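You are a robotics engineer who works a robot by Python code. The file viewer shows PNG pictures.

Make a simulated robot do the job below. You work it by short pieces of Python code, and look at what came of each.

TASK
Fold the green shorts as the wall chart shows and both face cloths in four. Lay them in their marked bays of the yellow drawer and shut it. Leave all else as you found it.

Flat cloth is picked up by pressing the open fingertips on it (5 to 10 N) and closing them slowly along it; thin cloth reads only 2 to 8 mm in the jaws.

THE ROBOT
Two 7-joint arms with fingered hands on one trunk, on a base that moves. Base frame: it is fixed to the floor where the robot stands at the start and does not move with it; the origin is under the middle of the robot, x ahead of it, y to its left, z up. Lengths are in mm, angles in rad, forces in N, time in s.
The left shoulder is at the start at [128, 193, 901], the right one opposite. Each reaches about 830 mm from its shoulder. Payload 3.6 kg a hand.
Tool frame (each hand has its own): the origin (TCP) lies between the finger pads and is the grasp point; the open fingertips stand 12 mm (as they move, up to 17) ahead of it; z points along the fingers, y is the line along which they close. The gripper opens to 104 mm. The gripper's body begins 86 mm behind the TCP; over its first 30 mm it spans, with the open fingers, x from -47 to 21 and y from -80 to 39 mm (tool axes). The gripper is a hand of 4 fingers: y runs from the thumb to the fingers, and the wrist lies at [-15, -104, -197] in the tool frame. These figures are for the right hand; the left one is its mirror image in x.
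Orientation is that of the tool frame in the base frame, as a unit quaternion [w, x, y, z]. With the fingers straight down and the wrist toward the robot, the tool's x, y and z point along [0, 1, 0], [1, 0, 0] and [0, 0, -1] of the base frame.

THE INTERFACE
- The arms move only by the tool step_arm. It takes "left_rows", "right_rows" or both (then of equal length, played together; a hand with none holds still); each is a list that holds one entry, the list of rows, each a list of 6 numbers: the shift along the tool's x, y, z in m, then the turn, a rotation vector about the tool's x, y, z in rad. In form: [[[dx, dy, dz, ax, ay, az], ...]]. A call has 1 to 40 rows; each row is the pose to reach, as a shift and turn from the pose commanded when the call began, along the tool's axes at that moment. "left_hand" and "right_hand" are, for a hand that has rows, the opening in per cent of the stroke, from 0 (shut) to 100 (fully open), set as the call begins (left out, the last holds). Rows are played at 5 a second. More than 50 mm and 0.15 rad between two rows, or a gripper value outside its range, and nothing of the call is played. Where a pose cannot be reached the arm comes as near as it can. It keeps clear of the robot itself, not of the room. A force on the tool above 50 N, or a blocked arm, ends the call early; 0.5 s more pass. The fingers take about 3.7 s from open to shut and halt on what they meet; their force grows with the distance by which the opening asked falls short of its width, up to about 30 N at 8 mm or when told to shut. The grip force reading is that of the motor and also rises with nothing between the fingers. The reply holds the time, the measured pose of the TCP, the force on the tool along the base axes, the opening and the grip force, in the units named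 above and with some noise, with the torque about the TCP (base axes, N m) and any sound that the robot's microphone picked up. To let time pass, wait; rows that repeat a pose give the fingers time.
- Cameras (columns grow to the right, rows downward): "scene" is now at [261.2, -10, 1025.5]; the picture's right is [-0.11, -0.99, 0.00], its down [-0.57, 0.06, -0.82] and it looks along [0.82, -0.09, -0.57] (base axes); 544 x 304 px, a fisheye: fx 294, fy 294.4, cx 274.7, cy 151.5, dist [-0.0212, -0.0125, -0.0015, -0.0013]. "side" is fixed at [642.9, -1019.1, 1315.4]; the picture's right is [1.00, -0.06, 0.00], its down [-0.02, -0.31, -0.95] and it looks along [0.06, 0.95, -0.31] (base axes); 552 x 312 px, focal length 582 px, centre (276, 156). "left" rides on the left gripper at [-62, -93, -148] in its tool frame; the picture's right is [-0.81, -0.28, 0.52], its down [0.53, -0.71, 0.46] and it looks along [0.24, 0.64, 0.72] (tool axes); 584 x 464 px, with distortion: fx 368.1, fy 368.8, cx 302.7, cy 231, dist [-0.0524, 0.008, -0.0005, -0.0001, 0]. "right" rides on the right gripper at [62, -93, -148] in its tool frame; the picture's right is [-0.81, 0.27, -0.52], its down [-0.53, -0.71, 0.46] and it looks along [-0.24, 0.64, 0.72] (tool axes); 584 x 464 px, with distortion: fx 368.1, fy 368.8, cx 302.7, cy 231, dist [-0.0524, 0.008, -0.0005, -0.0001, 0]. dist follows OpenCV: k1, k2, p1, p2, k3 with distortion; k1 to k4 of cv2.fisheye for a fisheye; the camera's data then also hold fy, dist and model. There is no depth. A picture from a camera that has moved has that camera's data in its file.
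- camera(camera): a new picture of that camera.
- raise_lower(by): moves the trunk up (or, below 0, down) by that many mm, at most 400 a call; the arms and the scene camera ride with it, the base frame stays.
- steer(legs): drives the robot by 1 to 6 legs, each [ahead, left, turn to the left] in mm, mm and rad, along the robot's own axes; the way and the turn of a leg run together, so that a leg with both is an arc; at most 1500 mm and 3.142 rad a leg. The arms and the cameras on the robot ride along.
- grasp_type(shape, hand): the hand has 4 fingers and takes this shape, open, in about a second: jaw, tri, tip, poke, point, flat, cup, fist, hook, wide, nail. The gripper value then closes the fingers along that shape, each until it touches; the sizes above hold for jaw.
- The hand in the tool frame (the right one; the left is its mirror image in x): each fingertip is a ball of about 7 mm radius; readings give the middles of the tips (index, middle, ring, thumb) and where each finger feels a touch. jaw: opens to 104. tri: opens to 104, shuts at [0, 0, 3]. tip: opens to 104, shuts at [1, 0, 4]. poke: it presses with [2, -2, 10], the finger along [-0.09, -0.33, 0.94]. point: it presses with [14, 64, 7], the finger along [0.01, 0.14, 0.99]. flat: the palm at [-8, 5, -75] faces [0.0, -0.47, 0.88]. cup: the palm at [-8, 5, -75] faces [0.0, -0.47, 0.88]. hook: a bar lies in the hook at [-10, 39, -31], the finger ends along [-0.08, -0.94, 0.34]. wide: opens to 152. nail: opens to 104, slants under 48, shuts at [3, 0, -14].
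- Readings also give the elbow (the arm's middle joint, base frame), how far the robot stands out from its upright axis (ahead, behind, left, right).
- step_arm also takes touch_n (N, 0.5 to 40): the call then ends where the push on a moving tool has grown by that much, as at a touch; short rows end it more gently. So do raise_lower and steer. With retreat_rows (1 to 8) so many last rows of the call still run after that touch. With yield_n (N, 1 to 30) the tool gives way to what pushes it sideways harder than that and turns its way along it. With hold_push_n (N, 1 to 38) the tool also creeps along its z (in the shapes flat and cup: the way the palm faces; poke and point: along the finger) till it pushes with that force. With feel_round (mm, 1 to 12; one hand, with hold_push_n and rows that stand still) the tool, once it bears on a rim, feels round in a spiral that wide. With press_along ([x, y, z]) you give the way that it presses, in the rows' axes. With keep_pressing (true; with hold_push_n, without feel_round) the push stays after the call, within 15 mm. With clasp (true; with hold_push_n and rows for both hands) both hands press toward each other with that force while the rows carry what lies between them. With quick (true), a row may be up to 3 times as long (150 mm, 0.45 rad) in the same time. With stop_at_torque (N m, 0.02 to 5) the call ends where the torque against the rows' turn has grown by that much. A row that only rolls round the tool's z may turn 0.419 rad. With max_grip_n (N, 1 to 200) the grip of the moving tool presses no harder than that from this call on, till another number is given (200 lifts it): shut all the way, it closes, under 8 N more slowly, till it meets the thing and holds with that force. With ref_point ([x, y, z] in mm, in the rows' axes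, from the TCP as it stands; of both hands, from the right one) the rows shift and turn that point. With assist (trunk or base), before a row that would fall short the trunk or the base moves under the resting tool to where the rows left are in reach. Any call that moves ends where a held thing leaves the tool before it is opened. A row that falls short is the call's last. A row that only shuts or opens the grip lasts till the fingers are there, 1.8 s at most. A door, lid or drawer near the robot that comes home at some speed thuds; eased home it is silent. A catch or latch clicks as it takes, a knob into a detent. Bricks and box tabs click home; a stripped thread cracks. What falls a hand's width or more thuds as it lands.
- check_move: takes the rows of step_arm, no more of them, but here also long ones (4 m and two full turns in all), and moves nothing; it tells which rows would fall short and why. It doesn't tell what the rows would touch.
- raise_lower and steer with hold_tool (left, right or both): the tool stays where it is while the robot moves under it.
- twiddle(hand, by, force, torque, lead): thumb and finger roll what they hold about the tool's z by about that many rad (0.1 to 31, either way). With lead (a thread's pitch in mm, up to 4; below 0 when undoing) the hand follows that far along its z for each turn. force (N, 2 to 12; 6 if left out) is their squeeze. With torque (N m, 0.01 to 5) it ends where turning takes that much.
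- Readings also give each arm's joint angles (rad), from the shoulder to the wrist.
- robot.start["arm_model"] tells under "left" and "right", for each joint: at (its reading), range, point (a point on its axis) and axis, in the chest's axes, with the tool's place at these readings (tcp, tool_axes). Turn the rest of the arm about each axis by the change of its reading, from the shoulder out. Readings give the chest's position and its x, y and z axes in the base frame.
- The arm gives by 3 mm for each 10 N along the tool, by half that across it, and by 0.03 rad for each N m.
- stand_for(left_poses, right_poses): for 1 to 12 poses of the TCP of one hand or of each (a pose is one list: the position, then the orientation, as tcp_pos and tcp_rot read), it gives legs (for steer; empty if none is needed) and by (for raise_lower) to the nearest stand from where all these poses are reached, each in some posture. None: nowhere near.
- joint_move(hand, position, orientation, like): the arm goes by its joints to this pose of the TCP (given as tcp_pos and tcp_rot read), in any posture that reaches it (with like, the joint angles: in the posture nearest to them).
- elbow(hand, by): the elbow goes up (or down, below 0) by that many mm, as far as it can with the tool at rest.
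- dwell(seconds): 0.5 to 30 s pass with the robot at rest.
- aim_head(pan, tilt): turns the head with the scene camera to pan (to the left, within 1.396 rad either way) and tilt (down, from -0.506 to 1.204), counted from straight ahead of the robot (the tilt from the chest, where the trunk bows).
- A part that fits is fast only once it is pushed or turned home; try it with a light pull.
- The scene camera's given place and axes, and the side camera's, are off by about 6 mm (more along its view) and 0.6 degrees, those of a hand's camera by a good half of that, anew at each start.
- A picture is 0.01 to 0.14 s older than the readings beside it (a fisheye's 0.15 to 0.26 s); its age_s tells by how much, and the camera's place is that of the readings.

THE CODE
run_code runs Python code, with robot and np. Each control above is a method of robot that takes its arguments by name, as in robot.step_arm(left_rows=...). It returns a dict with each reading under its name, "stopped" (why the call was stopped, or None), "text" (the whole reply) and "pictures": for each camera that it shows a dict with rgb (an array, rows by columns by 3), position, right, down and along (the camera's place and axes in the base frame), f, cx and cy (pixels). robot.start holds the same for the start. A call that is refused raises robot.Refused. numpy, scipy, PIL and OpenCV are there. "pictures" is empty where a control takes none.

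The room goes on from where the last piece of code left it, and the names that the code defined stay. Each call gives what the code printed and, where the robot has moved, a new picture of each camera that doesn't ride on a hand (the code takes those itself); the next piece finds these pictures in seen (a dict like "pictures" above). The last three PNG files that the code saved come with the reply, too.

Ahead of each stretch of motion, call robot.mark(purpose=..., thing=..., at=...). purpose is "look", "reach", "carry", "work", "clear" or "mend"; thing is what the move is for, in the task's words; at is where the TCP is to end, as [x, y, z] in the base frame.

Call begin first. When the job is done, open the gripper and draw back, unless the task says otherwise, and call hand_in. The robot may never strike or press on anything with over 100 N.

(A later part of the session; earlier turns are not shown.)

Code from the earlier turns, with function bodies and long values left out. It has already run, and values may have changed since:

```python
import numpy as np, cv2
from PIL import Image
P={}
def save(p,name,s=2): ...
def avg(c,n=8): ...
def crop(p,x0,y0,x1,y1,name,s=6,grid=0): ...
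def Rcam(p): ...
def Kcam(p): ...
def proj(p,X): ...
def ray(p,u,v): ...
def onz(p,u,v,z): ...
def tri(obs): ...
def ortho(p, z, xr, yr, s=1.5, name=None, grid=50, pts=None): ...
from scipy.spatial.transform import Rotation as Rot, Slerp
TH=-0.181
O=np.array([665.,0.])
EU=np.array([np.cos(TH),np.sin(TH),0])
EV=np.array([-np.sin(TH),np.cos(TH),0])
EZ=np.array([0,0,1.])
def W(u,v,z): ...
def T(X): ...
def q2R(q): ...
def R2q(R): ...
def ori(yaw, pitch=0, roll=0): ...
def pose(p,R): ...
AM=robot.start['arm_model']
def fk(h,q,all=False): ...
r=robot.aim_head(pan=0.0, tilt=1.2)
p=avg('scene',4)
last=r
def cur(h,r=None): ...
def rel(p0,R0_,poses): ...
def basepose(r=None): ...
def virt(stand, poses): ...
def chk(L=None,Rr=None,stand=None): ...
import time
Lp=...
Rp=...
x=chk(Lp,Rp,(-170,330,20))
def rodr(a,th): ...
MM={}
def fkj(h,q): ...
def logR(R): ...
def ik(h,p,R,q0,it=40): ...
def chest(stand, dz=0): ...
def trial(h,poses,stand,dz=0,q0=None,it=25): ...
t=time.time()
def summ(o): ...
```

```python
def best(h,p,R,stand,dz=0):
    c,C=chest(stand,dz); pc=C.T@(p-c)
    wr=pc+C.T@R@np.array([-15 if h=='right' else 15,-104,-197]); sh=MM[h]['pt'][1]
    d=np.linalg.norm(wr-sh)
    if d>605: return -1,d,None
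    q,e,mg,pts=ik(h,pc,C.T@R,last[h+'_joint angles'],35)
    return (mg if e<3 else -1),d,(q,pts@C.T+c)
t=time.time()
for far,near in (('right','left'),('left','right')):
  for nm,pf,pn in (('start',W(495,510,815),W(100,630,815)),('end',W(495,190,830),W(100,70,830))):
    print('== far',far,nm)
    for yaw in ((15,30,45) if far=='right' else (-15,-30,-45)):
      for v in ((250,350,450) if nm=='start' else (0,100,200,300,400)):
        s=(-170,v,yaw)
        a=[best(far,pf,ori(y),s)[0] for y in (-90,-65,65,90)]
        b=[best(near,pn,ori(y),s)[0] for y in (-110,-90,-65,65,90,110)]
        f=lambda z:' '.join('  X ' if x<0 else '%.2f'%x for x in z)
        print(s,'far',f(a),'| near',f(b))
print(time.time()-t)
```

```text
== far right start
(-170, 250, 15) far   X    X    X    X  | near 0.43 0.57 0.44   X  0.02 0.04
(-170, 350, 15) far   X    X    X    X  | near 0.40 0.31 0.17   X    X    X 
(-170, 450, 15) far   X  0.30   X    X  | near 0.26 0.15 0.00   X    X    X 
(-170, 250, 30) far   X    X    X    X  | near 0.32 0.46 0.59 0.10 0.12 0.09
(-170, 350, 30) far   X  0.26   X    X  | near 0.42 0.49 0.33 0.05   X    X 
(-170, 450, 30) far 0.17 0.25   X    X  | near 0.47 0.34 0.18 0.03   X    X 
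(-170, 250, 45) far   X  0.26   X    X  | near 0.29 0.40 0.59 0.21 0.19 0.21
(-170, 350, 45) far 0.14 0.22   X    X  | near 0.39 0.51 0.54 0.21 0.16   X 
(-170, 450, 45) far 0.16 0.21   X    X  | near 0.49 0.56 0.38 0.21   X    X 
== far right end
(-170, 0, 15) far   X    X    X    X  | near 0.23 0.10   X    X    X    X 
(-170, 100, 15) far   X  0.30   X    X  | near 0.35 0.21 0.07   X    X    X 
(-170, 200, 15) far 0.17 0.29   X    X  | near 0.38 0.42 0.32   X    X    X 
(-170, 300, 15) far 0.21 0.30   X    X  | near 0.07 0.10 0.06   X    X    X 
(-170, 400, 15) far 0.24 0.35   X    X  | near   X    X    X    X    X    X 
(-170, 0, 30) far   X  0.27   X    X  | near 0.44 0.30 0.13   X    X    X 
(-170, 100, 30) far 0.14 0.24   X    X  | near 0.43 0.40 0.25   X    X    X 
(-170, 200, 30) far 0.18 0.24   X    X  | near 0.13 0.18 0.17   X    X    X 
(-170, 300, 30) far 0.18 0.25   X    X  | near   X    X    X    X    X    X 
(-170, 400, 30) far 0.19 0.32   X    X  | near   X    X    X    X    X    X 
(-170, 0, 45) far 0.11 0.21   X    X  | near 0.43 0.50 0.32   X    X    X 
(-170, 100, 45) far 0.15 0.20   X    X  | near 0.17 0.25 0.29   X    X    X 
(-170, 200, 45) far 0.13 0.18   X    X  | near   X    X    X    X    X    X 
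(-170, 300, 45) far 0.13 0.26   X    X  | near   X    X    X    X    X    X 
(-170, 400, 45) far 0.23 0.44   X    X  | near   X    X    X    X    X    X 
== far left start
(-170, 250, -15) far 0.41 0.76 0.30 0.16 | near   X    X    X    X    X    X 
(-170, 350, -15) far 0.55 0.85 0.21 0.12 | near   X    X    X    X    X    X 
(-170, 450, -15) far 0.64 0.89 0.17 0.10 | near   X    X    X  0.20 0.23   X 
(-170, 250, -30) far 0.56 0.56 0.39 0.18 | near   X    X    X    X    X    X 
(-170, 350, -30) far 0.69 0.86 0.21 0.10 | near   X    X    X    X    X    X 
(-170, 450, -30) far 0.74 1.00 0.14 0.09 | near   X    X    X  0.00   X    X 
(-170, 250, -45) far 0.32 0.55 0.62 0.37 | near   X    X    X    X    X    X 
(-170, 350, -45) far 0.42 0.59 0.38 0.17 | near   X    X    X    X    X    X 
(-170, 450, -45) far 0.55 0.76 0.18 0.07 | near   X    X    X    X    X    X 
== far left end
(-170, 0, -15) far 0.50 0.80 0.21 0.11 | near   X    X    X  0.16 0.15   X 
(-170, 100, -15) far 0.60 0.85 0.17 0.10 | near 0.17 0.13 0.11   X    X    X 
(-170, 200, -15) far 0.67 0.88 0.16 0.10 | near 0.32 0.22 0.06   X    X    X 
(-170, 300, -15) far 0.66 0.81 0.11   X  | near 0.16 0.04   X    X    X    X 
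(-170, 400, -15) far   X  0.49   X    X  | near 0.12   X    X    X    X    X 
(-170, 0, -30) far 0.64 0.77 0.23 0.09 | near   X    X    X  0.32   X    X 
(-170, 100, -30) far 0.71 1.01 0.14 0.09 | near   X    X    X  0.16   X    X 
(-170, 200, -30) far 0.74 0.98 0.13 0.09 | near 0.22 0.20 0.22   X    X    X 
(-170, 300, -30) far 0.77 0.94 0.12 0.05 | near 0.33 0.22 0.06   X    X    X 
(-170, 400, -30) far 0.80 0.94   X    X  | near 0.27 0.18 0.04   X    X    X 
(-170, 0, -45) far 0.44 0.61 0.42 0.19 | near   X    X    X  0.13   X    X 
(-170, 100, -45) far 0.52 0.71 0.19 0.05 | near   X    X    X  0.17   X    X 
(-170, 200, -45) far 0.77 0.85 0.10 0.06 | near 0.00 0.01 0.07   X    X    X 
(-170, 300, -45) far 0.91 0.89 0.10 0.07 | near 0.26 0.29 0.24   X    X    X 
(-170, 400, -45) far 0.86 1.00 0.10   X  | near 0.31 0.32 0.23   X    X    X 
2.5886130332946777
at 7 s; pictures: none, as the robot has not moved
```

```python
np.set_printoptions(suppress=True,precision=2,linewidth=150)
for s,p in (((-170,400,40),W(495,510,815)),((-170,400,40),W(495,400,930)),((-170,130,40),W(495,190,830)),((-170,130,30),W(495,190,830))):
    for y in (-90,-75,45,60,75,90):
        for dz in (0,100):
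            mg,d,o=best('right',p,ori(y),s,dz)
            print(s,y,dz,round(mg,2),round(d),None if o is None else (o[0],T(o[1][3])))
```

```text
(-170, 400, 40) -90 0 0.16 564 (array([ 2.11,  0.53, -1.91,  0.91, -1.68,  1.85, -0.51]), array([ 319.6,  386. , 1089. ]))
(-170, 400, 40) -90 100 -1 615 None
(-170, 400, 40) -75 0 0.2 538 (array([ 2.12,  0.61, -1.88,  1.13, -1.82,  1.8 , -0.62]), array([ 325.5,  360.1, 1092.5]))
(-170, 400, 40) -75 100 0.37 590 (array([ 1.74,  0.37, -1.72,  0.6 , -2.01,  1.63, -0.81]), array([ 271.2,  407.1, 1115.3]))
(-170, 400, 40) 45 0 0.4 442 (array([ 1.74,  1.21, -1.37,  1.69, -2.05,  0.84, -2.6 ]), array([ 297.3,  173.5, 1058.8]))
(-170, 400, 40) 45 100 0.42 497 (array([ 1.6 ,  1.03, -1.57,  1.4 , -2.09,  0.58, -2.58]), array([ 287.9,  203.6, 1129.8]))
(-170, 400, 40) 60 0 -1 461 (array([ 1.81,  1.21, -1.45,  1.6 , -1.73,  0.75, -3.  ]), array([ 299. ,  174.7, 1065.8]))
(-170, 400, 40) 60 100 -1 515 (array([ 1.66,  1.02, -1.65,  1.29, -1.6 ,  0.49, -3.  ]), array([ 291.3,  209.3, 1136.8]))
(-170, 400, 40) 75 0 -1 485 (array([ 1.56,  1.12, -1.05,  1.44, -1.55,  0.93, -3.  ]), array([ 298.4,  188.8, 1032.3]))
(-170, 400, 40) 75 100 -1 537 (array([ 1.33,  0.89, -0.97,  1.08, -1.55,  0.85, -3.  ]), array([ 276.1,  227.5, 1080.3]))
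(-170, 400, 40) 90 0 -1 512 (array([ 1.47,  0.95, -0.75,  1.22, -1.53,  1.21, -3.  ]), array([ 302.4,  228. , 1002.2]))
(-170, 400, 40) 90 100 -1 562 (array([ 1.44,  0.67, -0.79,  0.62, -1.51,  1.13, -3.  ]), array([ 282.8,  296.1, 1080.8]))
(-170, 400, 40) -90 0 0.05 504 (array([ 2.51,  0.88, -2.12,  1.36, -1.59,  1.95, -0.52]), array([ 321. ,  266.7, 1172.2]))
(-170, 400, 40) -90 100 0.18 536 (array([ 2.07,  0.8 , -1.93,  1.15, -1.74,  1.83, -0.55]), array([ 309.8,  284. , 1206. ]))
(-170, 400, 40) -75 0 0.07 477 (array([ 2.49,  0.97, -2.03,  1.51, -1.76,  1.94, -0.7 ]), array([ 319. ,  243.2, 1162.9]))
(-170, 400, 40) -75 100 0.21 509 (array([ 2.06,  0.88, -1.87,  1.33, -1.9 ,  1.8 , -0.69]), array([ 308.3,  258.4, 1203.4]))
(-170, 400, 40) 45 0 0.09 415 (array([ 1.78,  1.53, -1.14,  1.82, -1.7 ,  1.02, -2.91]), array([ 247.7,   93.4, 1104.3]))
(-170, 400, 40) 45 100 0.12 444 (array([ 1.63,  1.42, -1.36,  1.68, -1.81,  0.75, -2.89]), array([ 246.2,  100.6, 1183.6]))
(-170, 400, 40) 60 0 -1 439 (array([ 1.71,  1.5 , -1.05,  1.7 , -1.47,  1.03, -3.  ]), array([ 253.1,   99.5, 1100.2]))
(-170, 400, 40) 60 100 -1 467 (array([ 1.47,  1.38, -1.15,  1.56, -1.51,  0.8 , -3.  ]), array([ 249.5,  106.9, 1172.4]))
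(-170, 400, 40) 75 0 -1 466 (array([ 1.47,  1.39, -0.71,  1.53, -1.36,  1.21, -3.  ]), array([ 268.2,  120.3, 1077. ]))
(-170, 400, 40) 75 100 -1 493 (array([ 1.2 ,  1.22, -0.67,  1.36, -1.45,  1.08, -3.  ]), array([ 256.9,  131.7, 1131.3]))
(-170, 400, 40) 90 0 -1 493 (array([ 1.43,  1.18, -0.46,  1.33, -1.44,  1.52, -3.  ]), array([ 288.8,  163.4, 1041.7]))
(-170, 400, 40) 90 100 -1 520 (array([ 1.29,  1.05, -0.57,  1.1 , -1.47,  1.35, -3.  ]), array([ 273.4,  177.7, 1111.6]))
(-170, 130, 40) -90 0 0.16 536 (array([ 2.18,  0.71, -1.95,  1.15, -1.67,  1.85, -0.46]), array([ 329.6,   60.5, 1107.6]))
(-170, 130, 40) -90 100 0.29 585 (array([ 1.78,  0.49, -1.75,  0.68, -1.87,  1.72, -0.64]), array([ 287.3,  103.6, 1128.5]))
(-170, 130, 40) -75 0 0.19 510 (array([ 2.17,  0.78, -1.9 ,  1.32, -1.83,  1.82, -0.61]), array([ 330.6,   37. , 1106. ]))
(-170, 130, 40) -75 100 0.34 560 (array([ 1.79,  0.61, -1.76,  0.95, -1.98,  1.67, -0.71]), array([ 297.1,   68.7, 1135.4]))
(-170, 130, 40) 45 0 0.3 428 (array([ 1.71,  1.35, -1.32,  1.76, -1.95,  0.82, -2.7 ]), array([ 277.8, -135.2, 1073.1]))
(-170, 130, 40) 45 100 0.33 480 (array([ 1.59,  1.18, -1.55,  1.5 , -2.03,  0.56, -2.67]), array([ 276. , -108.4, 1144.4]))
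(-170, 130, 40) 60 0 -1 449 (array([ 1.73,  1.34, -1.33,  1.65, -1.64,  0.78, -3.  ]), array([ 279.7, -132.4, 1073.7]))
(-170, 130, 40) 60 100 -1 499 (array([ 1.55,  1.16, -1.48,  1.38, -1.58,  0.55, -3.  ]), array([ 276.4, -104.6, 1139.1]))
(-170, 130, 40) 75 0 -1 475 (array([ 1.4 ,  1.22, -0.84,  1.49, -1.5 ,  1.  , -3.  ]), array([ 282.7, -115.1, 1035.6]))
(-170, 130, 40) 75 100 -1 523 (array([ 1.22,  1.  , -0.82,  1.17, -1.53,  0.91, -3.  ]), array([ 266.3,  -81.8, 1084. ]))
(-170, 130, 40) 90 0 -1 502 (array([ 1.37,  1.04, -0.6 ,  1.27, -1.5 ,  1.29, -3.  ]), array([ 292.4,  -74.8, 1004.7]))
(-170, 130, 40) 90 100 -1 549 (array([ 1.34,  0.81, -0.7 ,  0.8 , -1.51,  1.18, -3.  ]), array([ 278.7,  -23.7, 1078.3]))
(-170, 130, 30) -90 0 0.16 568 (array([ 2.13,  0.38, -1.92,  0.88, -1.7 ,  1.85, -0.58]), array([ 302.9,   76. , 1096. ]))
(-170, 130, 30) -90 100 -1 616 None
(-170, 130, 30) -75 0 0.21 542 (array([ 2.15,  0.47, -1.89,  1.1 , -1.83,  1.8 , -0.69]), array([ 308.3,   47.6, 1100.7]))
(-170, 130, 30) -75 100 0.38 591 (array([ 1.77,  0.25, -1.73,  0.59, -2.04,  1.63, -0.88]), array([ 256.6,   97.1, 1121.9]))
(-170, 130, 30) 45 0 0.26 453 (array([ 1.82,  1.07, -1.4 ,  1.64, -1.97,  0.87, -2.74]), array([ 274. , -135.3, 1057.1]))
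(-170, 130, 30) 45 100 0.23 505 (array([ 1.69,  0.91, -1.62,  1.35, -1.96,  0.59, -2.77]), array([ 263.1, -104.9, 1132.4]))
(-170, 130, 30) 60 0 -1 473 (array([ 1.9 ,  1.06, -1.49,  1.53, -1.64,  0.8 , -3.  ]), array([ 277.4, -131.8, 1067.4]))
(-170, 130, 30) 60 100 -1 524 (array([ 1.62,  0.88, -1.49,  1.22, -1.58,  0.63, -3.  ]), array([ 261.8,  -99.2, 1121.2]))
(-170, 130, 30) 75 0 -1 498 (array([ 1.64,  0.95, -1.04,  1.36, -1.56,  1.05, -3.  ]), array([ 277.9, -109.8, 1024. ]))
(-170, 130, 30) 75 100 -1 547 (array([ 1.44,  0.72, -0.99,  0.96, -1.55,  0.96, -3.  ]), array([ 255.8,  -64.2, 1081.4]))
(-170, 130, 30) 90 0 -1 524 (array([ 1.62,  0.79, -0.84,  1.1 , -1.54,  1.3 , -3.  ]), array([ 287.1,  -65.5, 1007.6]))
(-170, 130, 30) 90 100 -1 573 (array([ 1.62,  0.46, -0.89,  0.3 , -1.47,  1.2 , -3.  ]), array([ 269.7,   25.4, 1108.5]))
at 7 s; pictures: none, as the robot has not moved
```

```python
def leg_to(stand,r=None):
    b=basepose(r); s=W(stand[0],stand[1],0)[:2]; th=(TH+np.radians(stand[2])-b[2]+np.pi)%(2*np.pi)-np.pi
    d=rodr(EZ,-b[2])[:2,:2]@(s-b[:2])
    if abs(th)>1e-4:
        V=np.array([[np.sin(th),-(1-np.cos(th))],[1-np.cos(th),np.sin(th)]])/th; d=np.linalg.solve(V,d)
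    return [float(d[0]),float(d[1]),float(th)]
def where(r=None):
    r=r or last; b=basepose(r); t=T([b[0],b[1],0]); return (float(t[0]),float(t[1]),round(float(np.degrees(b[2]-TH)),1))
def rep(r=None):
    r=r or last
    print('t',r['time'],'stopped',r['stopped'],'base',where(r),'chest',r['chest position'][2])
    for h in ('left','right'):
        p,R=cur(h,r); y=R[:,1]
        print(' ',h,'uvz',T(p),'yaw %.0f'%np.degrees(np.arctan2(y@EV,y@EU)),'zax',np.array([R[:,2]@EU,R[:,2]@EV,R[2,2]]).round(2),'F',r[h+'_ft_force'],'w',r[h+'_grip_width'],'gf',r[h+'_finger_force'],'q',r[h+'_joint angles'])
    for k in r:
        if any(s in k for s in ('sound','touch','hear','feel','note','short')) : print(' ',k,':',r[k])
robot.mark(purpose="reach", thing="green shorts", at=W(90,640,1194).round().tolist())
lg=leg_to((-330,340,38)); print(lg)
last=robot.steer(legs=[lg]); rep()
last=robot.aim_head(pan=-0.6, tilt=0.75)
print(last['text'])
p=avg('scene',4); P['s3']=p; save(p,'scene.png',3)
p=avg('side',4); P['d3']=p; save(p,'side.png',3)
```

```text
[490.8220099184972, 290.1140667978579, 0.4832251157578451]
t 10.6 stopped None base (-324.3, 339.2, 38.0) chest 1116.9
  left uvz [-121.2  886.1 1194.7] yaw 38 zax [ 0. -0. -1.] F [-0.2, -0.2, 0.3] w 103.7 gf 0.0 q [2.276, 0.951, -0.723, 1.698, 1.318, -2.012, 0.567]
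  right uvz [ 138.   544.1 1150.4] yaw 38 zax [-0.  0. -1.] F [-0.2, 0.2, -0.2] w 103.7 gf 0.0 q [2.388, 0.693, -1.037, 1.922, -1.772, 1.923, -2.028]
time: 12.0
left_tcp_pos: [705.3, 893.4, 1194.8]
left_tcp_rot: [0.001, 0.517, 0.856, 0.0]
left_ft_force: [-0.2, -0.2, 0.3]
left_ft_torque: [0.03, -0.01, 0.0]
left_grip_width: 103.7
left_finger_force: 0.0
left_shape: jaw
left_fingertips: [[-6.0, 58.1, 2.6], [11.0, 58.8, 4.1], [28.3, 60.2, 0.1], [-0.4, -59.3, 2.6]]
left_joint angles: [2.276, 0.951, -0.723, 1.698, 1.318, -2.012, 0.567]
left_elbow: [445.0, 907.0, 1156.0]
right_tcp_pos: [898.8, 510.3, 1150.5]
right_tcp_rot: [-0.001, 0.518, 0.855, 0.0]
right_ft_force: [-0.3, 0.2, 0.0]
right_ft_torque: [-0.02, -0.02, -0.02]
right_grip_width: 103.7
right_finger_force: 0.0
right_shape: jaw
right_fingertips: [[6.1, 57.3, 2.3], [-10.8, 59.3, 3.4], [-28.2, 59.3, -0.8], [0.5, -59.7, 1.8]]
right_joint angles: [2.388, 0.693, -1.037, 1.922, -1.772, 1.923, -2.028]
right_elbow: [867.0, 215.0, 1185.0]
trunk travel left (down, up): [-338.0, 198.0]
robot x, y, heading: [407.3, 392.2, 0.482]
stands out: [570.0, 280.0, 510.0, 450.0]
chest position: [463.0, 424.2, 1116.9]
chest axes: [[0.7484, 0.393, -0.5343], [-0.4649, 0.8854, 0.0], [0.473, 0.2484, 0.8453]]
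head pan, tilt: [-0.6, 0.75]
at 12 s; pictures: scene, side, scene.png, side.png
```

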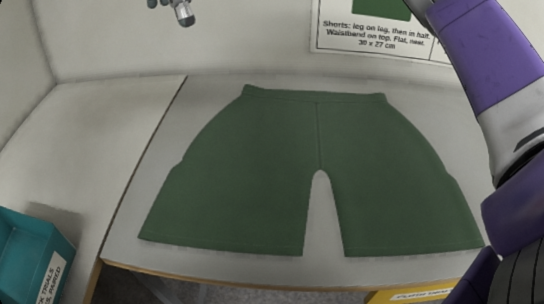

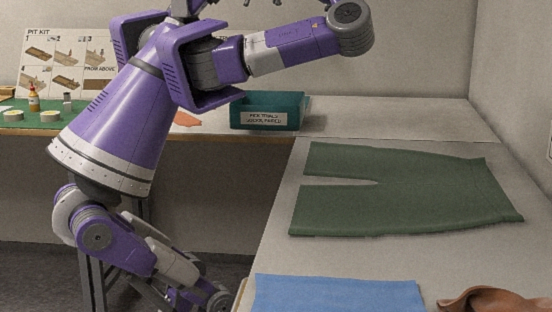

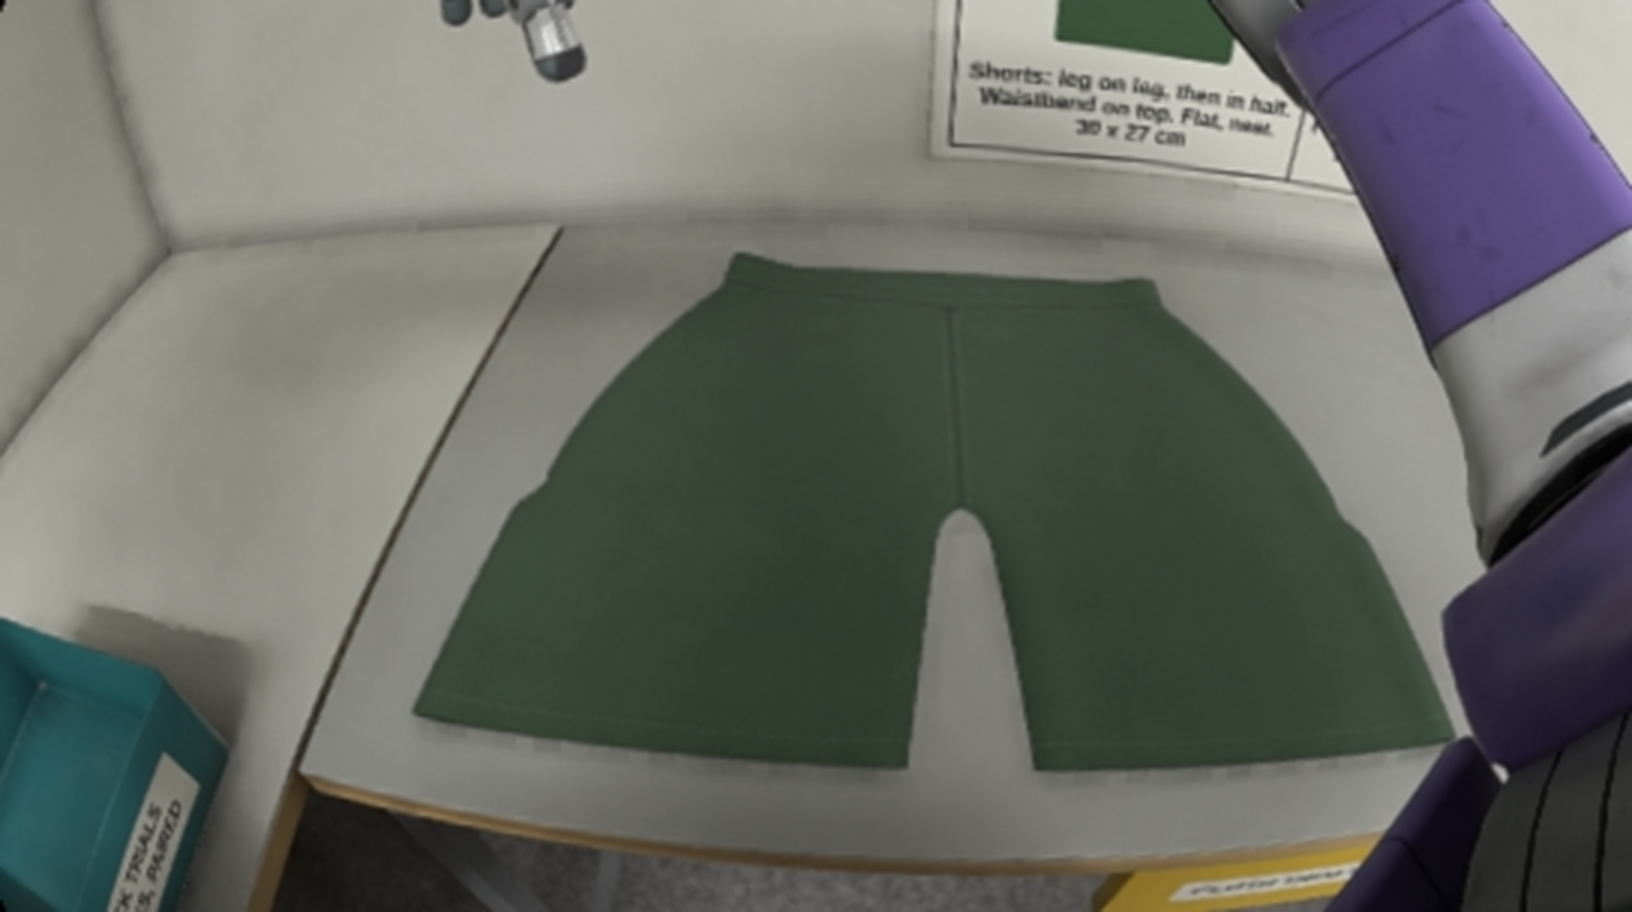

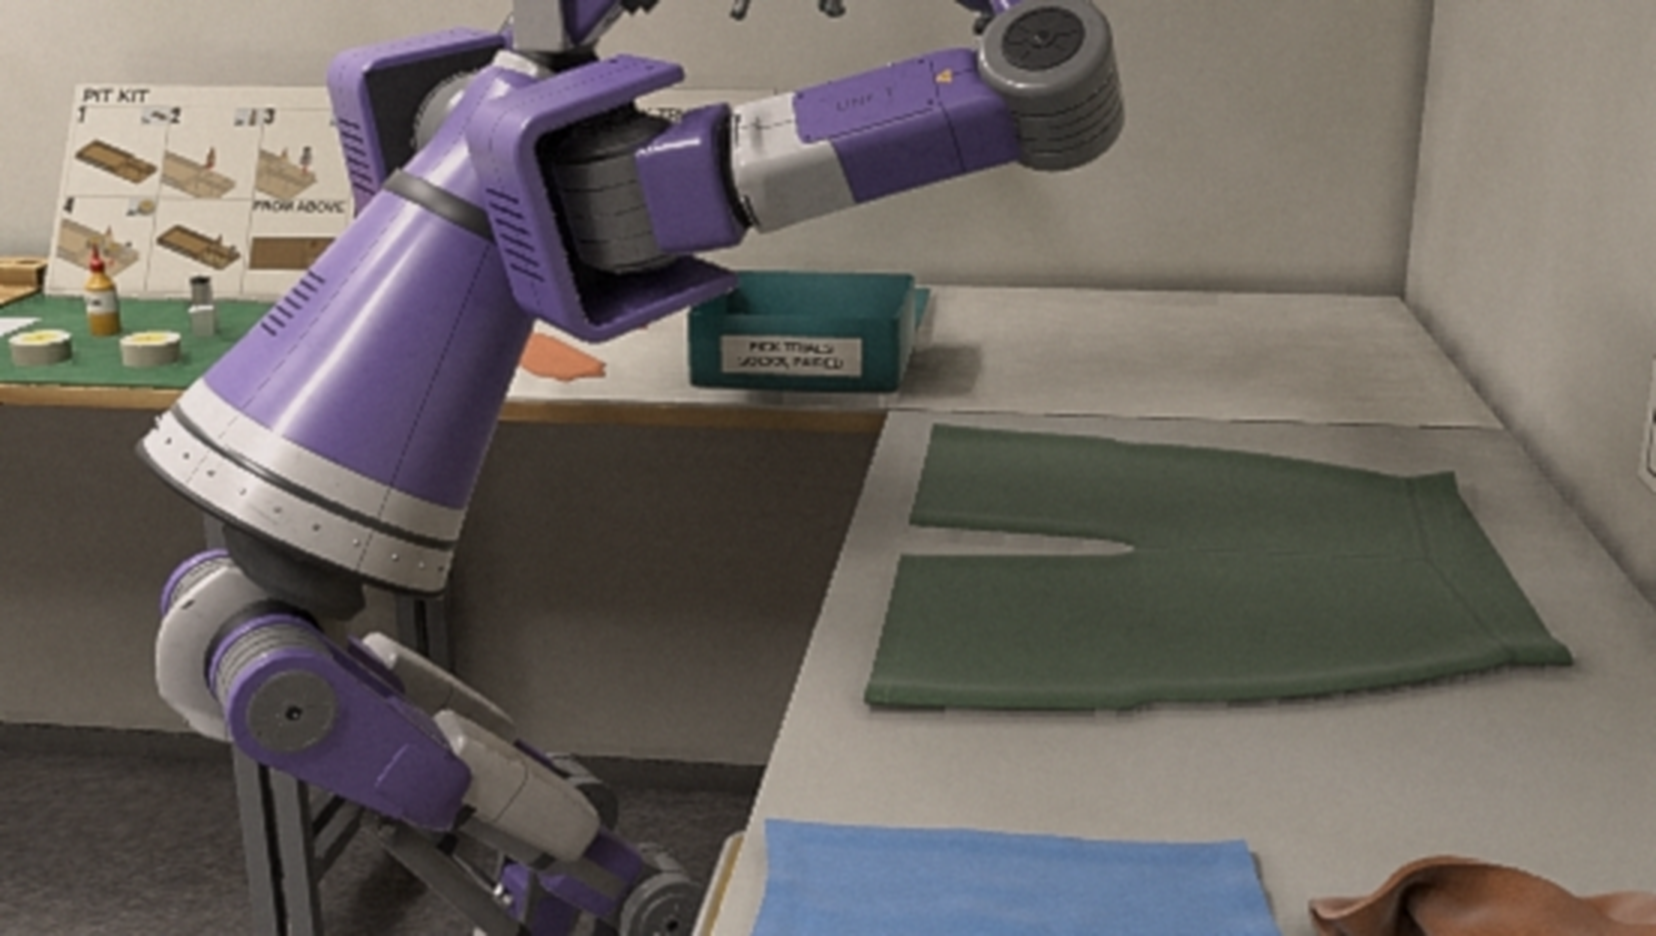

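```python
def orthoT(p,z,ur,vr,s=1.5,name=None,grid=50,pts=None):
    H=int((ur[1]-ur[0])*s); Wd=int((vr[1]-vr[0])*s)
    uu=ur[1]-(np.arange(H)+.5)/s; vv=vr[1]-(np.arange(Wd)+.5)/s
    U,V=np.meshgrid(uu,vv,indexing='ij')
    X=np.array([O[0],O[1],0])+U.reshape(-1,1)*EU+V.reshape(-1,1)*EV+z*EZ
    uv=proj(p,X).astype(np.float32)
    im=np.ascontiguousarray(cv2.remap(np.asarray(p['rgb']).astype(np.uint8),uv[:,0].reshape(H,Wd),uv[:,1].reshape(H,Wd),cv2.INTER_CUBIC))
    if grid:
        ov=im.copy()
        us=range(int(np.ceil(ur[0]/grid))*grid,int(ur[1])+1,grid); vs=range(int(np.ceil(vr[0]/grid))*grid,int(vr[1])+1,grid)
        for x in us: r_=int((ur[1]-x)*s); cv2.line(ov,(0,r_),(Wd,r_),(255,255,0),1)
        for y in vs: c_=int((vr[1]-y)*s); cv2.line(ov,(c_,0),(c_,H),(255,255,0),1)
        im=cv2.addWeighted(ov,0.25,im,0.75,0)
        for x in us: cv2.putText(im,str(x),(2,int((ur[1]-x)*s)-2),0,0.45,(255,0,0),1)
        for y in vs: cv2.putText(im,str(y),(int((vr[1]-y)*s)+2,12),0,0.45,(255,0,0),1)
    if pts is not None:
        for q in pts: cv2.circle(im,(int((vr[1]-q[1])*s),int((ur[1]-q[0])*s)),4,(255,0,255),1)
    if name: Image.fromarray(im).save(name)
    return im
P['r3']=avg('right',4); P['l3']=avg('left',4)
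orthoT(P['s3'],807,(-30,640),(-30,760),1.6,'o1.png')
save(P['r3'],'right.png',2); save(P['l3'],'left.png',2)
```

```text
at 12 s; pictures: o1.png, right.png, left.png
```

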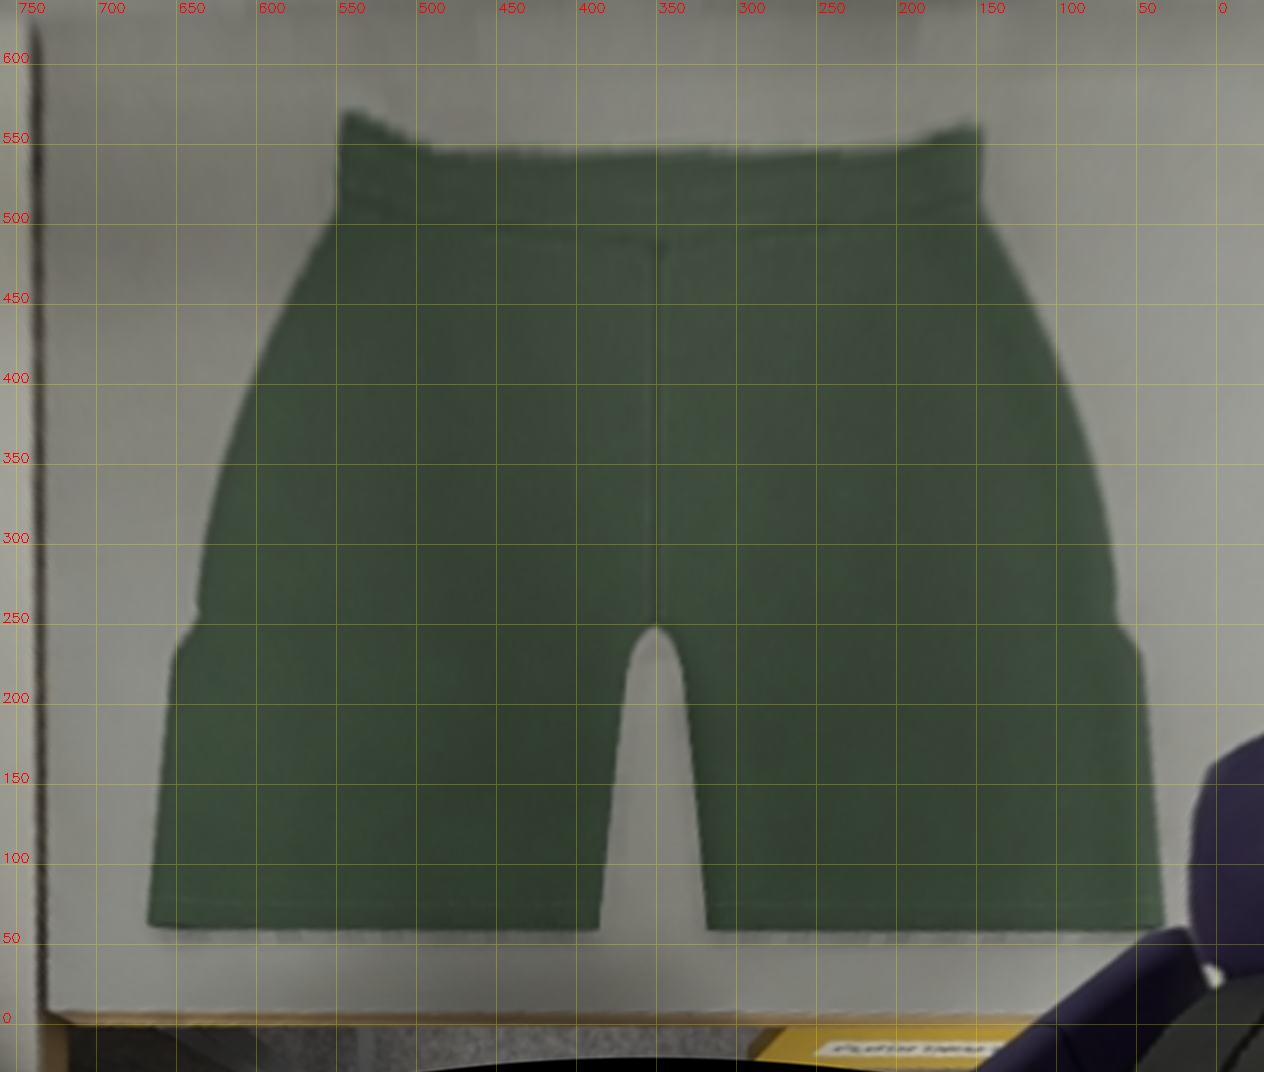

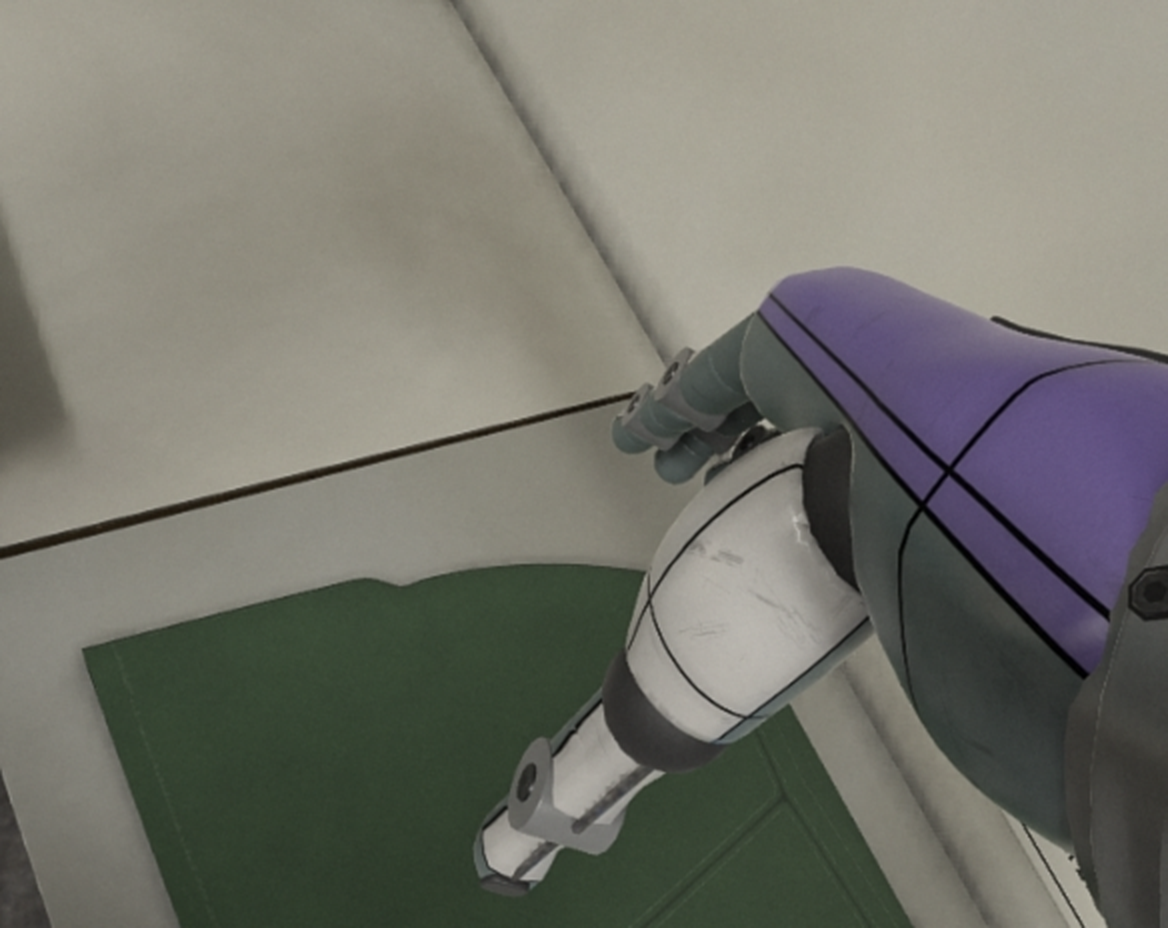

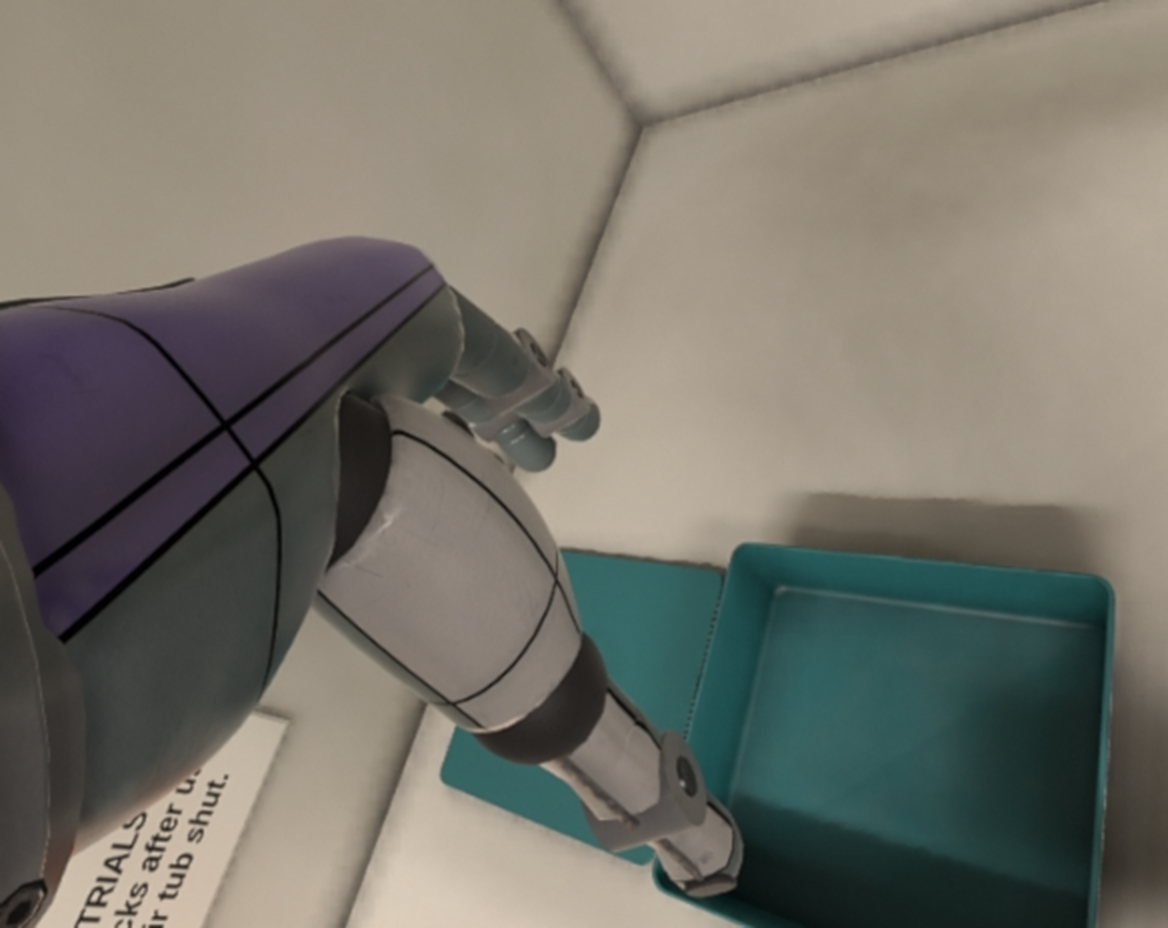

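```python
def short(x):
    return ' | '.join(f"{k}: {v[:170]}" for k,v in x.items() if 'short' in k) or 'OK'
def foldkeys(d,yl=-90,yr=-90):
    # d = side step in mid-fold; poses after it are shifted by +d
    L=[(88,645,890),(88,645,815),(88,622,815),(88,550,900),(88,470,950),(88,470,950),(88,(470-d+79)/2+d,930),(88,79+d,835)]
    R=[(512,521,890),(512,521,815),(512,498,815),(512,470,865),(512,445,900),(512,445,900),(512,(445-d+202)/2+d,880),(512,202+d,835)]
    return [(W(*p),ori(yl)) for p in L],[(W(*p),ori(yr)) for p in R]
for s in [(-130,380,38),(-150,380,38),(-130,340,38),(-150,400,45),(-130,420,38)]:
    for d in (150,200):
        Lp,Rp=foldkeys(d)
        a=trial('left',Lp,s); b=trial('right',Rp,s)
        print(s,d,'\n  L',summ(a),'elbow z',[int(o[3][3][2]) for o in a],'\n  R',summ(b),'\n  ',short(chk(Lp,Rp,s)))
```

```text
(-130, 380, 38) 150 
  L 0.34 0.39 0.35 0.20 0.18 0.18 0.27 0.00 elbow z [1004, 980, 981, 1012, 1049, 1054, 1072, 983] 
  R 0.11 0.22 0.23 0.18 0.14 0.14 0.16 0.21 
   left hand would fall short: row 7, 8 (row 7: the arm would meet the other arm; short by 34.0 mm and 0.0 rad; the last pose is in reach with the trunk moved by 50.0 mm; with assist the robot looks fo
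(-130, 380, 38) 200 
  L 0.34 0.39 0.35 0.20 0.18 0.18 0.24 0.16 elbow z [1004, 980, 981, 1012, 1049, 1054, 1064, 997] 
  R 0.11 0.22 0.23 0.18 0.14 0.14 0.17 0.22 
   left hand would fall short: row 8 (row 8: the arm would meet the other arm; short by 29.0 mm and 0.0 rad; the last pose is in reach with the trunk moved by 50.0 mm; with assist the robot looks for a
(-150, 380, 38) 150 
  L 0.41 0.46 0.42 0.27 0.25 0.25 0.35 0.00 elbow z [1005, 981, 982, 1016, 1052, 1057, 1072, 989] 
  R 0.09 0.20 0.22 0.17 0.14 0.14 0.17 0.23 
   left hand would fall short: row 8 (row 8: the arm would meet the other arm; short by 78.0 mm and 0.0 rad; the last pose is in reach with the trunk moved by 50.0 mm; with assist the robot looks for a
(-150, 380, 38) 200 
  L 0.41 0.46 0.42 0.27 0.25 0.25 0.31 0.15 elbow z [1005, 981, 982, 1016, 1052, 1057, 1065, 1001] 
  R 0.09 0.20 0.22 0.17 0.14 0.14 0.17 0.23 
   OK
(-130, 340, 38) 150 
  L 0.43 0.48 0.43 0.25 0.18 0.18 0.22 0.13 elbow z [1013, 991, 992, 1021, 1052, 1056, 1067, 996] 
  R 0.06 0.17 0.19 0.16 0.14 0.14 0.17 0.23 
   left hand would fall short: row 8 (row 8: the arm would meet the other arm; short by 41.0 mm and 0.0 rad; the last pose is in reach with the trunk moved by 50.0 mm; with assist the robot looks for a
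(-130, 340, 38) 200 
  L 0.43 0.48 0.43 0.25 0.18 0.18 0.19 0.29 elbow z [1013, 991, 992, 1021, 1052, 1056, 1060, 1002] 
  R 0.06 0.17 0.19 0.16 0.14 0.14 0.17 0.23 
   OK
(-150, 400, 45) 150 
  L 0.48 0.53 0.49 0.36 0.35 0.35 0.18    X elbow z [1005, 979, 981, 1021, 1062, 1067, 1088, 949] 
  R 0.11 0.23 0.23 0.16 0.10 0.10 0.11 0.18 
   left hand would fall short: row 7, 8 (row 7: the arm would meet the other arm; short by 69.0 mm and 0.0 rad; the last pose is in reach with the trunk moved by 100.0 mm; with assist the robot looks f | right hand would fall short: row 8 (row 8: the arm would meet the other arm; short by 41.0 mm and 0.0 rad; another posture of the arm reaches the last pose; with assist the robot looks for a place fr
(-150, 400, 45) 200 
  L 0.48 0.53 0.49 0.36 0.35 0.35 0.26    X elbow z [1005, 979, 981, 1021, 1062, 1067, 1080, 992] 
  R 0.11 0.23 0.23 0.16 0.10 0.10 0.13 0.19 
   left hand would fall short: row 7, 8 (row 7: the arm would meet the other arm; short by 37.0 mm and 0.0 rad; the last pose is in reach with the trunk moved by 50.0 mm; with assist the robot looks fo
(-130, 420, 38) 150 
  L 0.27 0.32 0.29 0.17 0.19 0.19 0.22    X elbow z [995, 970, 970, 1005, 1048, 1056, 1080, 949] 
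  R 0.13 0.24 0.24 0.18 0.13 0.13 0.15 0.20 
   left hand would fall short: row 7, 8 (row 7: the arm would meet the other arm; short by 92.0 mm and 0.0 rad; the last pose is in reach with the trunk moved by 100.0 mm; with assist the robot looks f | right hand would fall short: row 8 (row 8: the arm would meet the other arm; short by 41.0 mm and 0.0 rad; another posture of the arm reaches the last pose; with assist the robot looks for a place fr
(-130, 420, 38) 200 
  L 0.27 0.32 0.29 0.17 0.19 0.19 0.30 0.03 elbow z [995, 970, 970, 1005, 1048, 1056, 1071, 988] 
  R 0.13 0.24 0.24 0.18 0.13 0.13 0.16 0.21 
   left hand would fall short: row 7, 8 (row 7: the arm would meet the other arm; short by 64.0 mm and 0.0 rad; the last pose is in reach with the trunk moved by 50.0 mm; with assist the robot looks fo
at 12 s; pictures: scene, side
```

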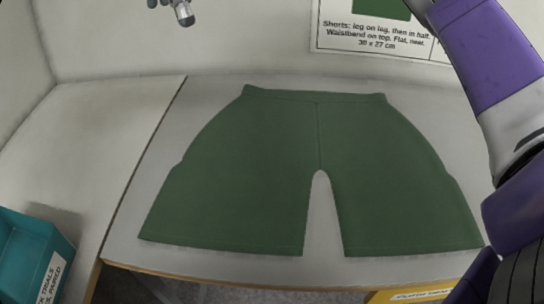

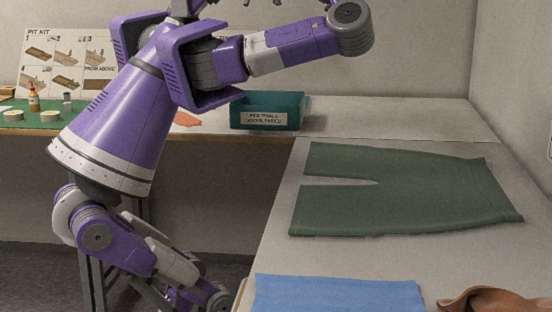

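```python
from scipy.interpolate import PchipInterpolator, CubicSpline
def traj(h,keys,n,ease=0.5,start=None,ts=None):
    ks=[start or cur(h)]+list(keys)
    Ps=np.array([k[0] for k in ks],float); Rs=Rot.from_matrix([k[1] for k in ks])
    if ts is None:
        seg=np.linalg.norm(np.diff(Ps,axis=0),axis=1); ang=np.array([(Rs[i].inv()*Rs[i+1]).magnitude() for i in range(len(ks)-1)])
        seg=np.maximum(np.maximum(seg,ang*330),1e-3); ts=np.r_[0,np.cumsum(seg)]/seg.sum()
    x=np.arange(1,n+1)/n; s=np.clip((1-ease)*x+ease*(0.5-0.5*np.cos(np.pi*x)),0,1); ts=np.array(ts,float); ts[-1]=1.0
    f=PchipInterpolator(ts,Ps) if len(ks)>2 else (lambda s: Ps[0]+np.outer(s,Ps[1]-Ps[0]))
    return list(zip(f(s),Slerp(ts,Rs)(s).as_matrix()))
def okstep(h,ps,mm=48,rad=0.145):
    q=[cur(h)]+ps
    return all(np.linalg.norm(q[i+1][0]-q[i][0])<=mm and np.linalg.norm(logR(q[i][1].T@q[i+1][1]))<=rad for i in range(len(ps)))
def plan(L=None,R=None,n=None,mm=40,rad=0.14,ease=0.5,ts=None):
    for k in ([n] if n else range(2,41)):
        out={h:traj(h,ks,k,ease,ts=ts) for h,ks in (('left',L),('right',R)) if ks is not None}
        if n or all(okstep(h,out[h],mm,rad) for h in out): return out
    raise Exception('too long')
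def play(out,lh=None,rh=None,hold=0,check=True,quiet=False,**kw):
    global last
    a={h+'_rows':[rel(*cur(h),ps+[ps[-1]]*hold)] for h,ps in out.items()}
    if check:
        x=robot.check_move(**a); s=short(x)
        if s!='OK': print('NOT PLAYED',x['text'][:900]); return None
    if lh is not None: a['left_hand']=lh
    if rh is not None: a['right_hand']=rh
    last=robot.step_arm(**a,**kw)
    if not quiet: rep()
    return last
def go(L=None,R=None,n=None,mm=40,rad=0.14,ease=0.5,ts=None,**kw):
    return play(plan(L,R,n,mm,rad,ease,ts),**kw)
def mark(purpose,thing,p): robot.mark(purpose=purpose,thing=thing,at=[round(float(x),1) for x in p])
print(ori(-90,4)[:,1], ori(-90,4)[:,2])
Lp,Rp=foldkeys(240)
Lp.append((W(88,30+240,850),ori(-90))); Rp.append((W(512,150+240,850),ori(-90)))
s=(-150,350,38)
a=trial('left',Lp,s); print(summ(a),[T(o[3][3]) for o in a[:3]]); print(summ(trial('right',Rp,s)))
res=short(chk(Lp,Rp,s)); print(res)
if res=='OK':
    mark('reach','green shorts',W(88,648,890))
    last=robot.steer(legs=[leg_to(s)]); rep()
    go(L=[(W(88,690,1000),ori(-55,3)),(W(88,648,890),ori(-90,3))],R=[(W(480,520,980),ori(-55,3)),(W(512,524,890),ori(-90,3))],lh=45,rh=45)
    print(last['left_elbow'],T(last['left_elbow']),T(last['right_elbow']),last['left_fingertips'],last['right_fingertips'])
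    P['l4']=avg('left',3);P['r4']=avg('right',3); save(P['l4'],'left.png',2); save(P['r4'],'right.png',2)
```

```text
[-0.18 -0.98  0.07] [-0.01 -0.07 -1.  ]
0.47 0.52 0.47 0.31 0.25 0.25 0.26 0.38 0.22 [array([-158.4,  848.1, 1011.7]), array([-170.4,  841.6,  989.3]), array([-161.9,  841. ,  990.5])]
0.05 0.16 0.18 0.15 0.13 0.14 0.16 0.22 0.21
right hand would fall short: row 2 (row 2: the arm is stretched; short by 10.0 mm and 0.0 rad; another posture of the arm reaches the last pose; with assist the robot looks for a place from which the
at 12 s; pictures: scene, side
```

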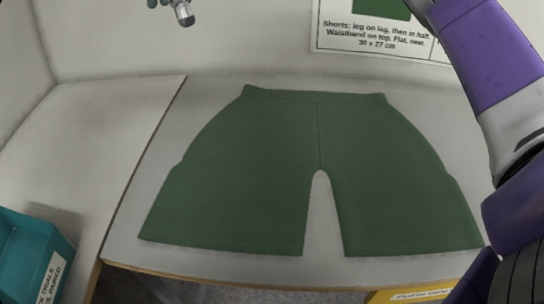

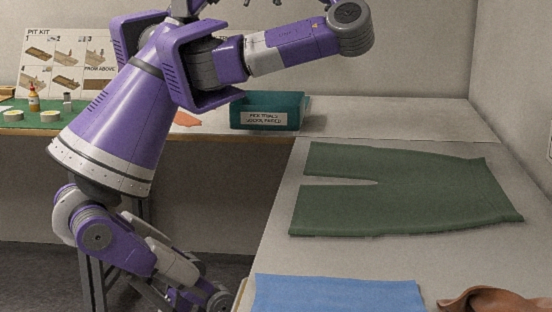

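```python
def keys2(d):
    L=[(88,648,890),(88,648,812),(88,622,812),(88,560,890),(88,490,950),(88,(490-d+79)/2+d,920),(88,79+d,835),(88,25+d,850)]
    R=[(512,524,890),(512,524,812),(512,498,812),(512,485,850),(512,470,880),(512,(470-d+202)/2+d,865),(512,202+d,835),(512,148+d,850)]
    return [(W(*p),ori(-90,3)) for p in L],[(W(*p),ori(-90,3)) for p in R]
for s,d in [((-130,370,38),250),((-120,370,38),250),((-130,385,38),260),((-135,385,36),250)]:
    Lp,Rp=keys2(d); a=trial('left',Lp,s); b=trial('right',Rp,s)
    print(s,d,summ(a),'|',summ(b),'q4',b[1][0][3].round(2),short(chk(Lp,Rp,s)))
```

```text
(-130, 370, 38) 250 0.39 0.45 0.40 0.24 0.18 0.18 0.31 0.21 | 0.06 0.17 0.19 0.16 0.13 0.16 0.20 0.18 q4 0.67 OK
(-120, 370, 38) 250 0.36 0.42 0.36 0.20 0.14 0.14 0.28 0.21 | 0.08 0.18 0.19 0.16 0.14 0.16 0.20 0.18 q4 0.77 left hand would fall short: row 8 (row 8: the arm would meet the other arm; short by 12.0 mm and 0.0 rad; the last pose is in reach with the trunk moved by 50.0 mm; with assist the robot looks for a
(-130, 385, 38) 260 0.36 0.42 0.37 0.22 0.17 0.19 0.32 0.20 | 0.08 0.19 0.20 0.16 0.14 0.16 0.20 0.18 q4 0.79 left hand would fall short: row 8 (row 8: the arm would meet the other arm; short by 6.0 mm and 0.0 rad; the last pose is in reach with the trunk moved by 50.0 mm; with assist the robot looks for a 
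(-135, 385, 36) 250 0.35 0.41 0.36 0.21 0.17 0.18 0.33 0.19 | 0.07 0.17 0.19 0.16 0.14 0.16 0.20 0.19 q4 0.65 OK
at 12 s; pictures: scene, side
```

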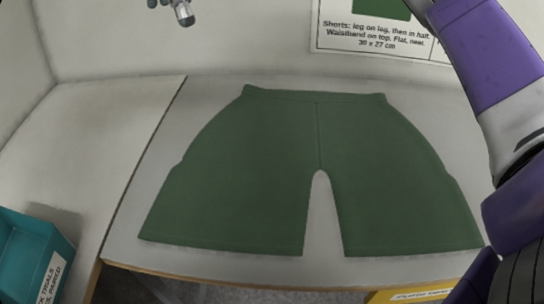

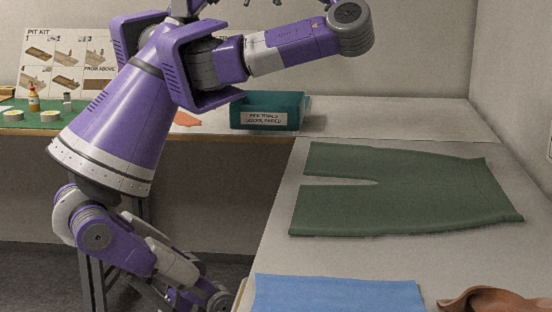

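```python
s=(-132,374,38)
mark('reach','green shorts',W(88,648,890))
last=robot.steer(legs=[leg_to(s)]); rep()
go(L=[(W(88,700,1000),ori(-55,3)),(W(88,648,880),ori(-90,3))],R=[(W(470,520,975),ori(-55,3)),(W(512,524,875),ori(-90,3))],lh=45,rh=45)
print(T(last['left_elbow']),T(last['right_elbow']),last['left_fingertips'],last['right_fingertips'])
P['l4']=avg('left',3);P['r4']=avg('right',3); save(P['l4'],'left.png',2); save(P['r4'],'right.png',2)
```

```text
t 13.9 stopped None base (-135.1, 376.8, 38.0) chest 1116.8
  left uvz [  70.1  921.8 1194.7] yaw 38 zax [ 0. -0. -1.] F [0.1, 0.1, -0.1] w 103.7 gf 0.0 q [2.276, 0.951, -0.723, 1.698, 1.318, -2.012, 0.567]
  right uvz [ 330.   580.4 1150.3] yaw 38 zax [-0.  0. -1.] F [-0.1, 0.3, -0.8] w 103.7 gf 0.0 q [2.388, 0.693, -1.037, 1.922, -1.772, 1.923, -2.028]
t 18.6 stopped None base (-134.6, 376.9, 38.0) chest 1117.0
  left uvz [ 88.6 647.6 880.5] yaw -90 zax [ 0.   -0.05 -1.  ] F [-0.1, 0.3, 0.2] w 47.2 gf 0.0 q [1.538, 0.789, -0.972, 2.112, 1.888, -1.531, -0.995]
  right uvz [511.7 523.6 875. ] yaw -90 zax [-0.   -0.05 -1.  ] F [0.1, 0.0, -0.1] w 46.8 gf 0.0 q [2.238, 0.314, -2.065, 0.773, -1.511, 1.939, -0.546]
[-153.2  865.6  987. ] [ 333.2  406.6 1124.1] [[-5.8, 30.1, 5.0], [10.8, 29.3, 2.7], [26.6, 31.5, -0.1], [0.0, -30.8, 3.5]] [[6.0, 29.8, 3.5], [-10.9, 30.0, 2.4], [-27.2, 31.4, 0.2], [0.0, -31.2, 2.5]]
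at 19 s; pictures: scene, side, left.png, right.png
```

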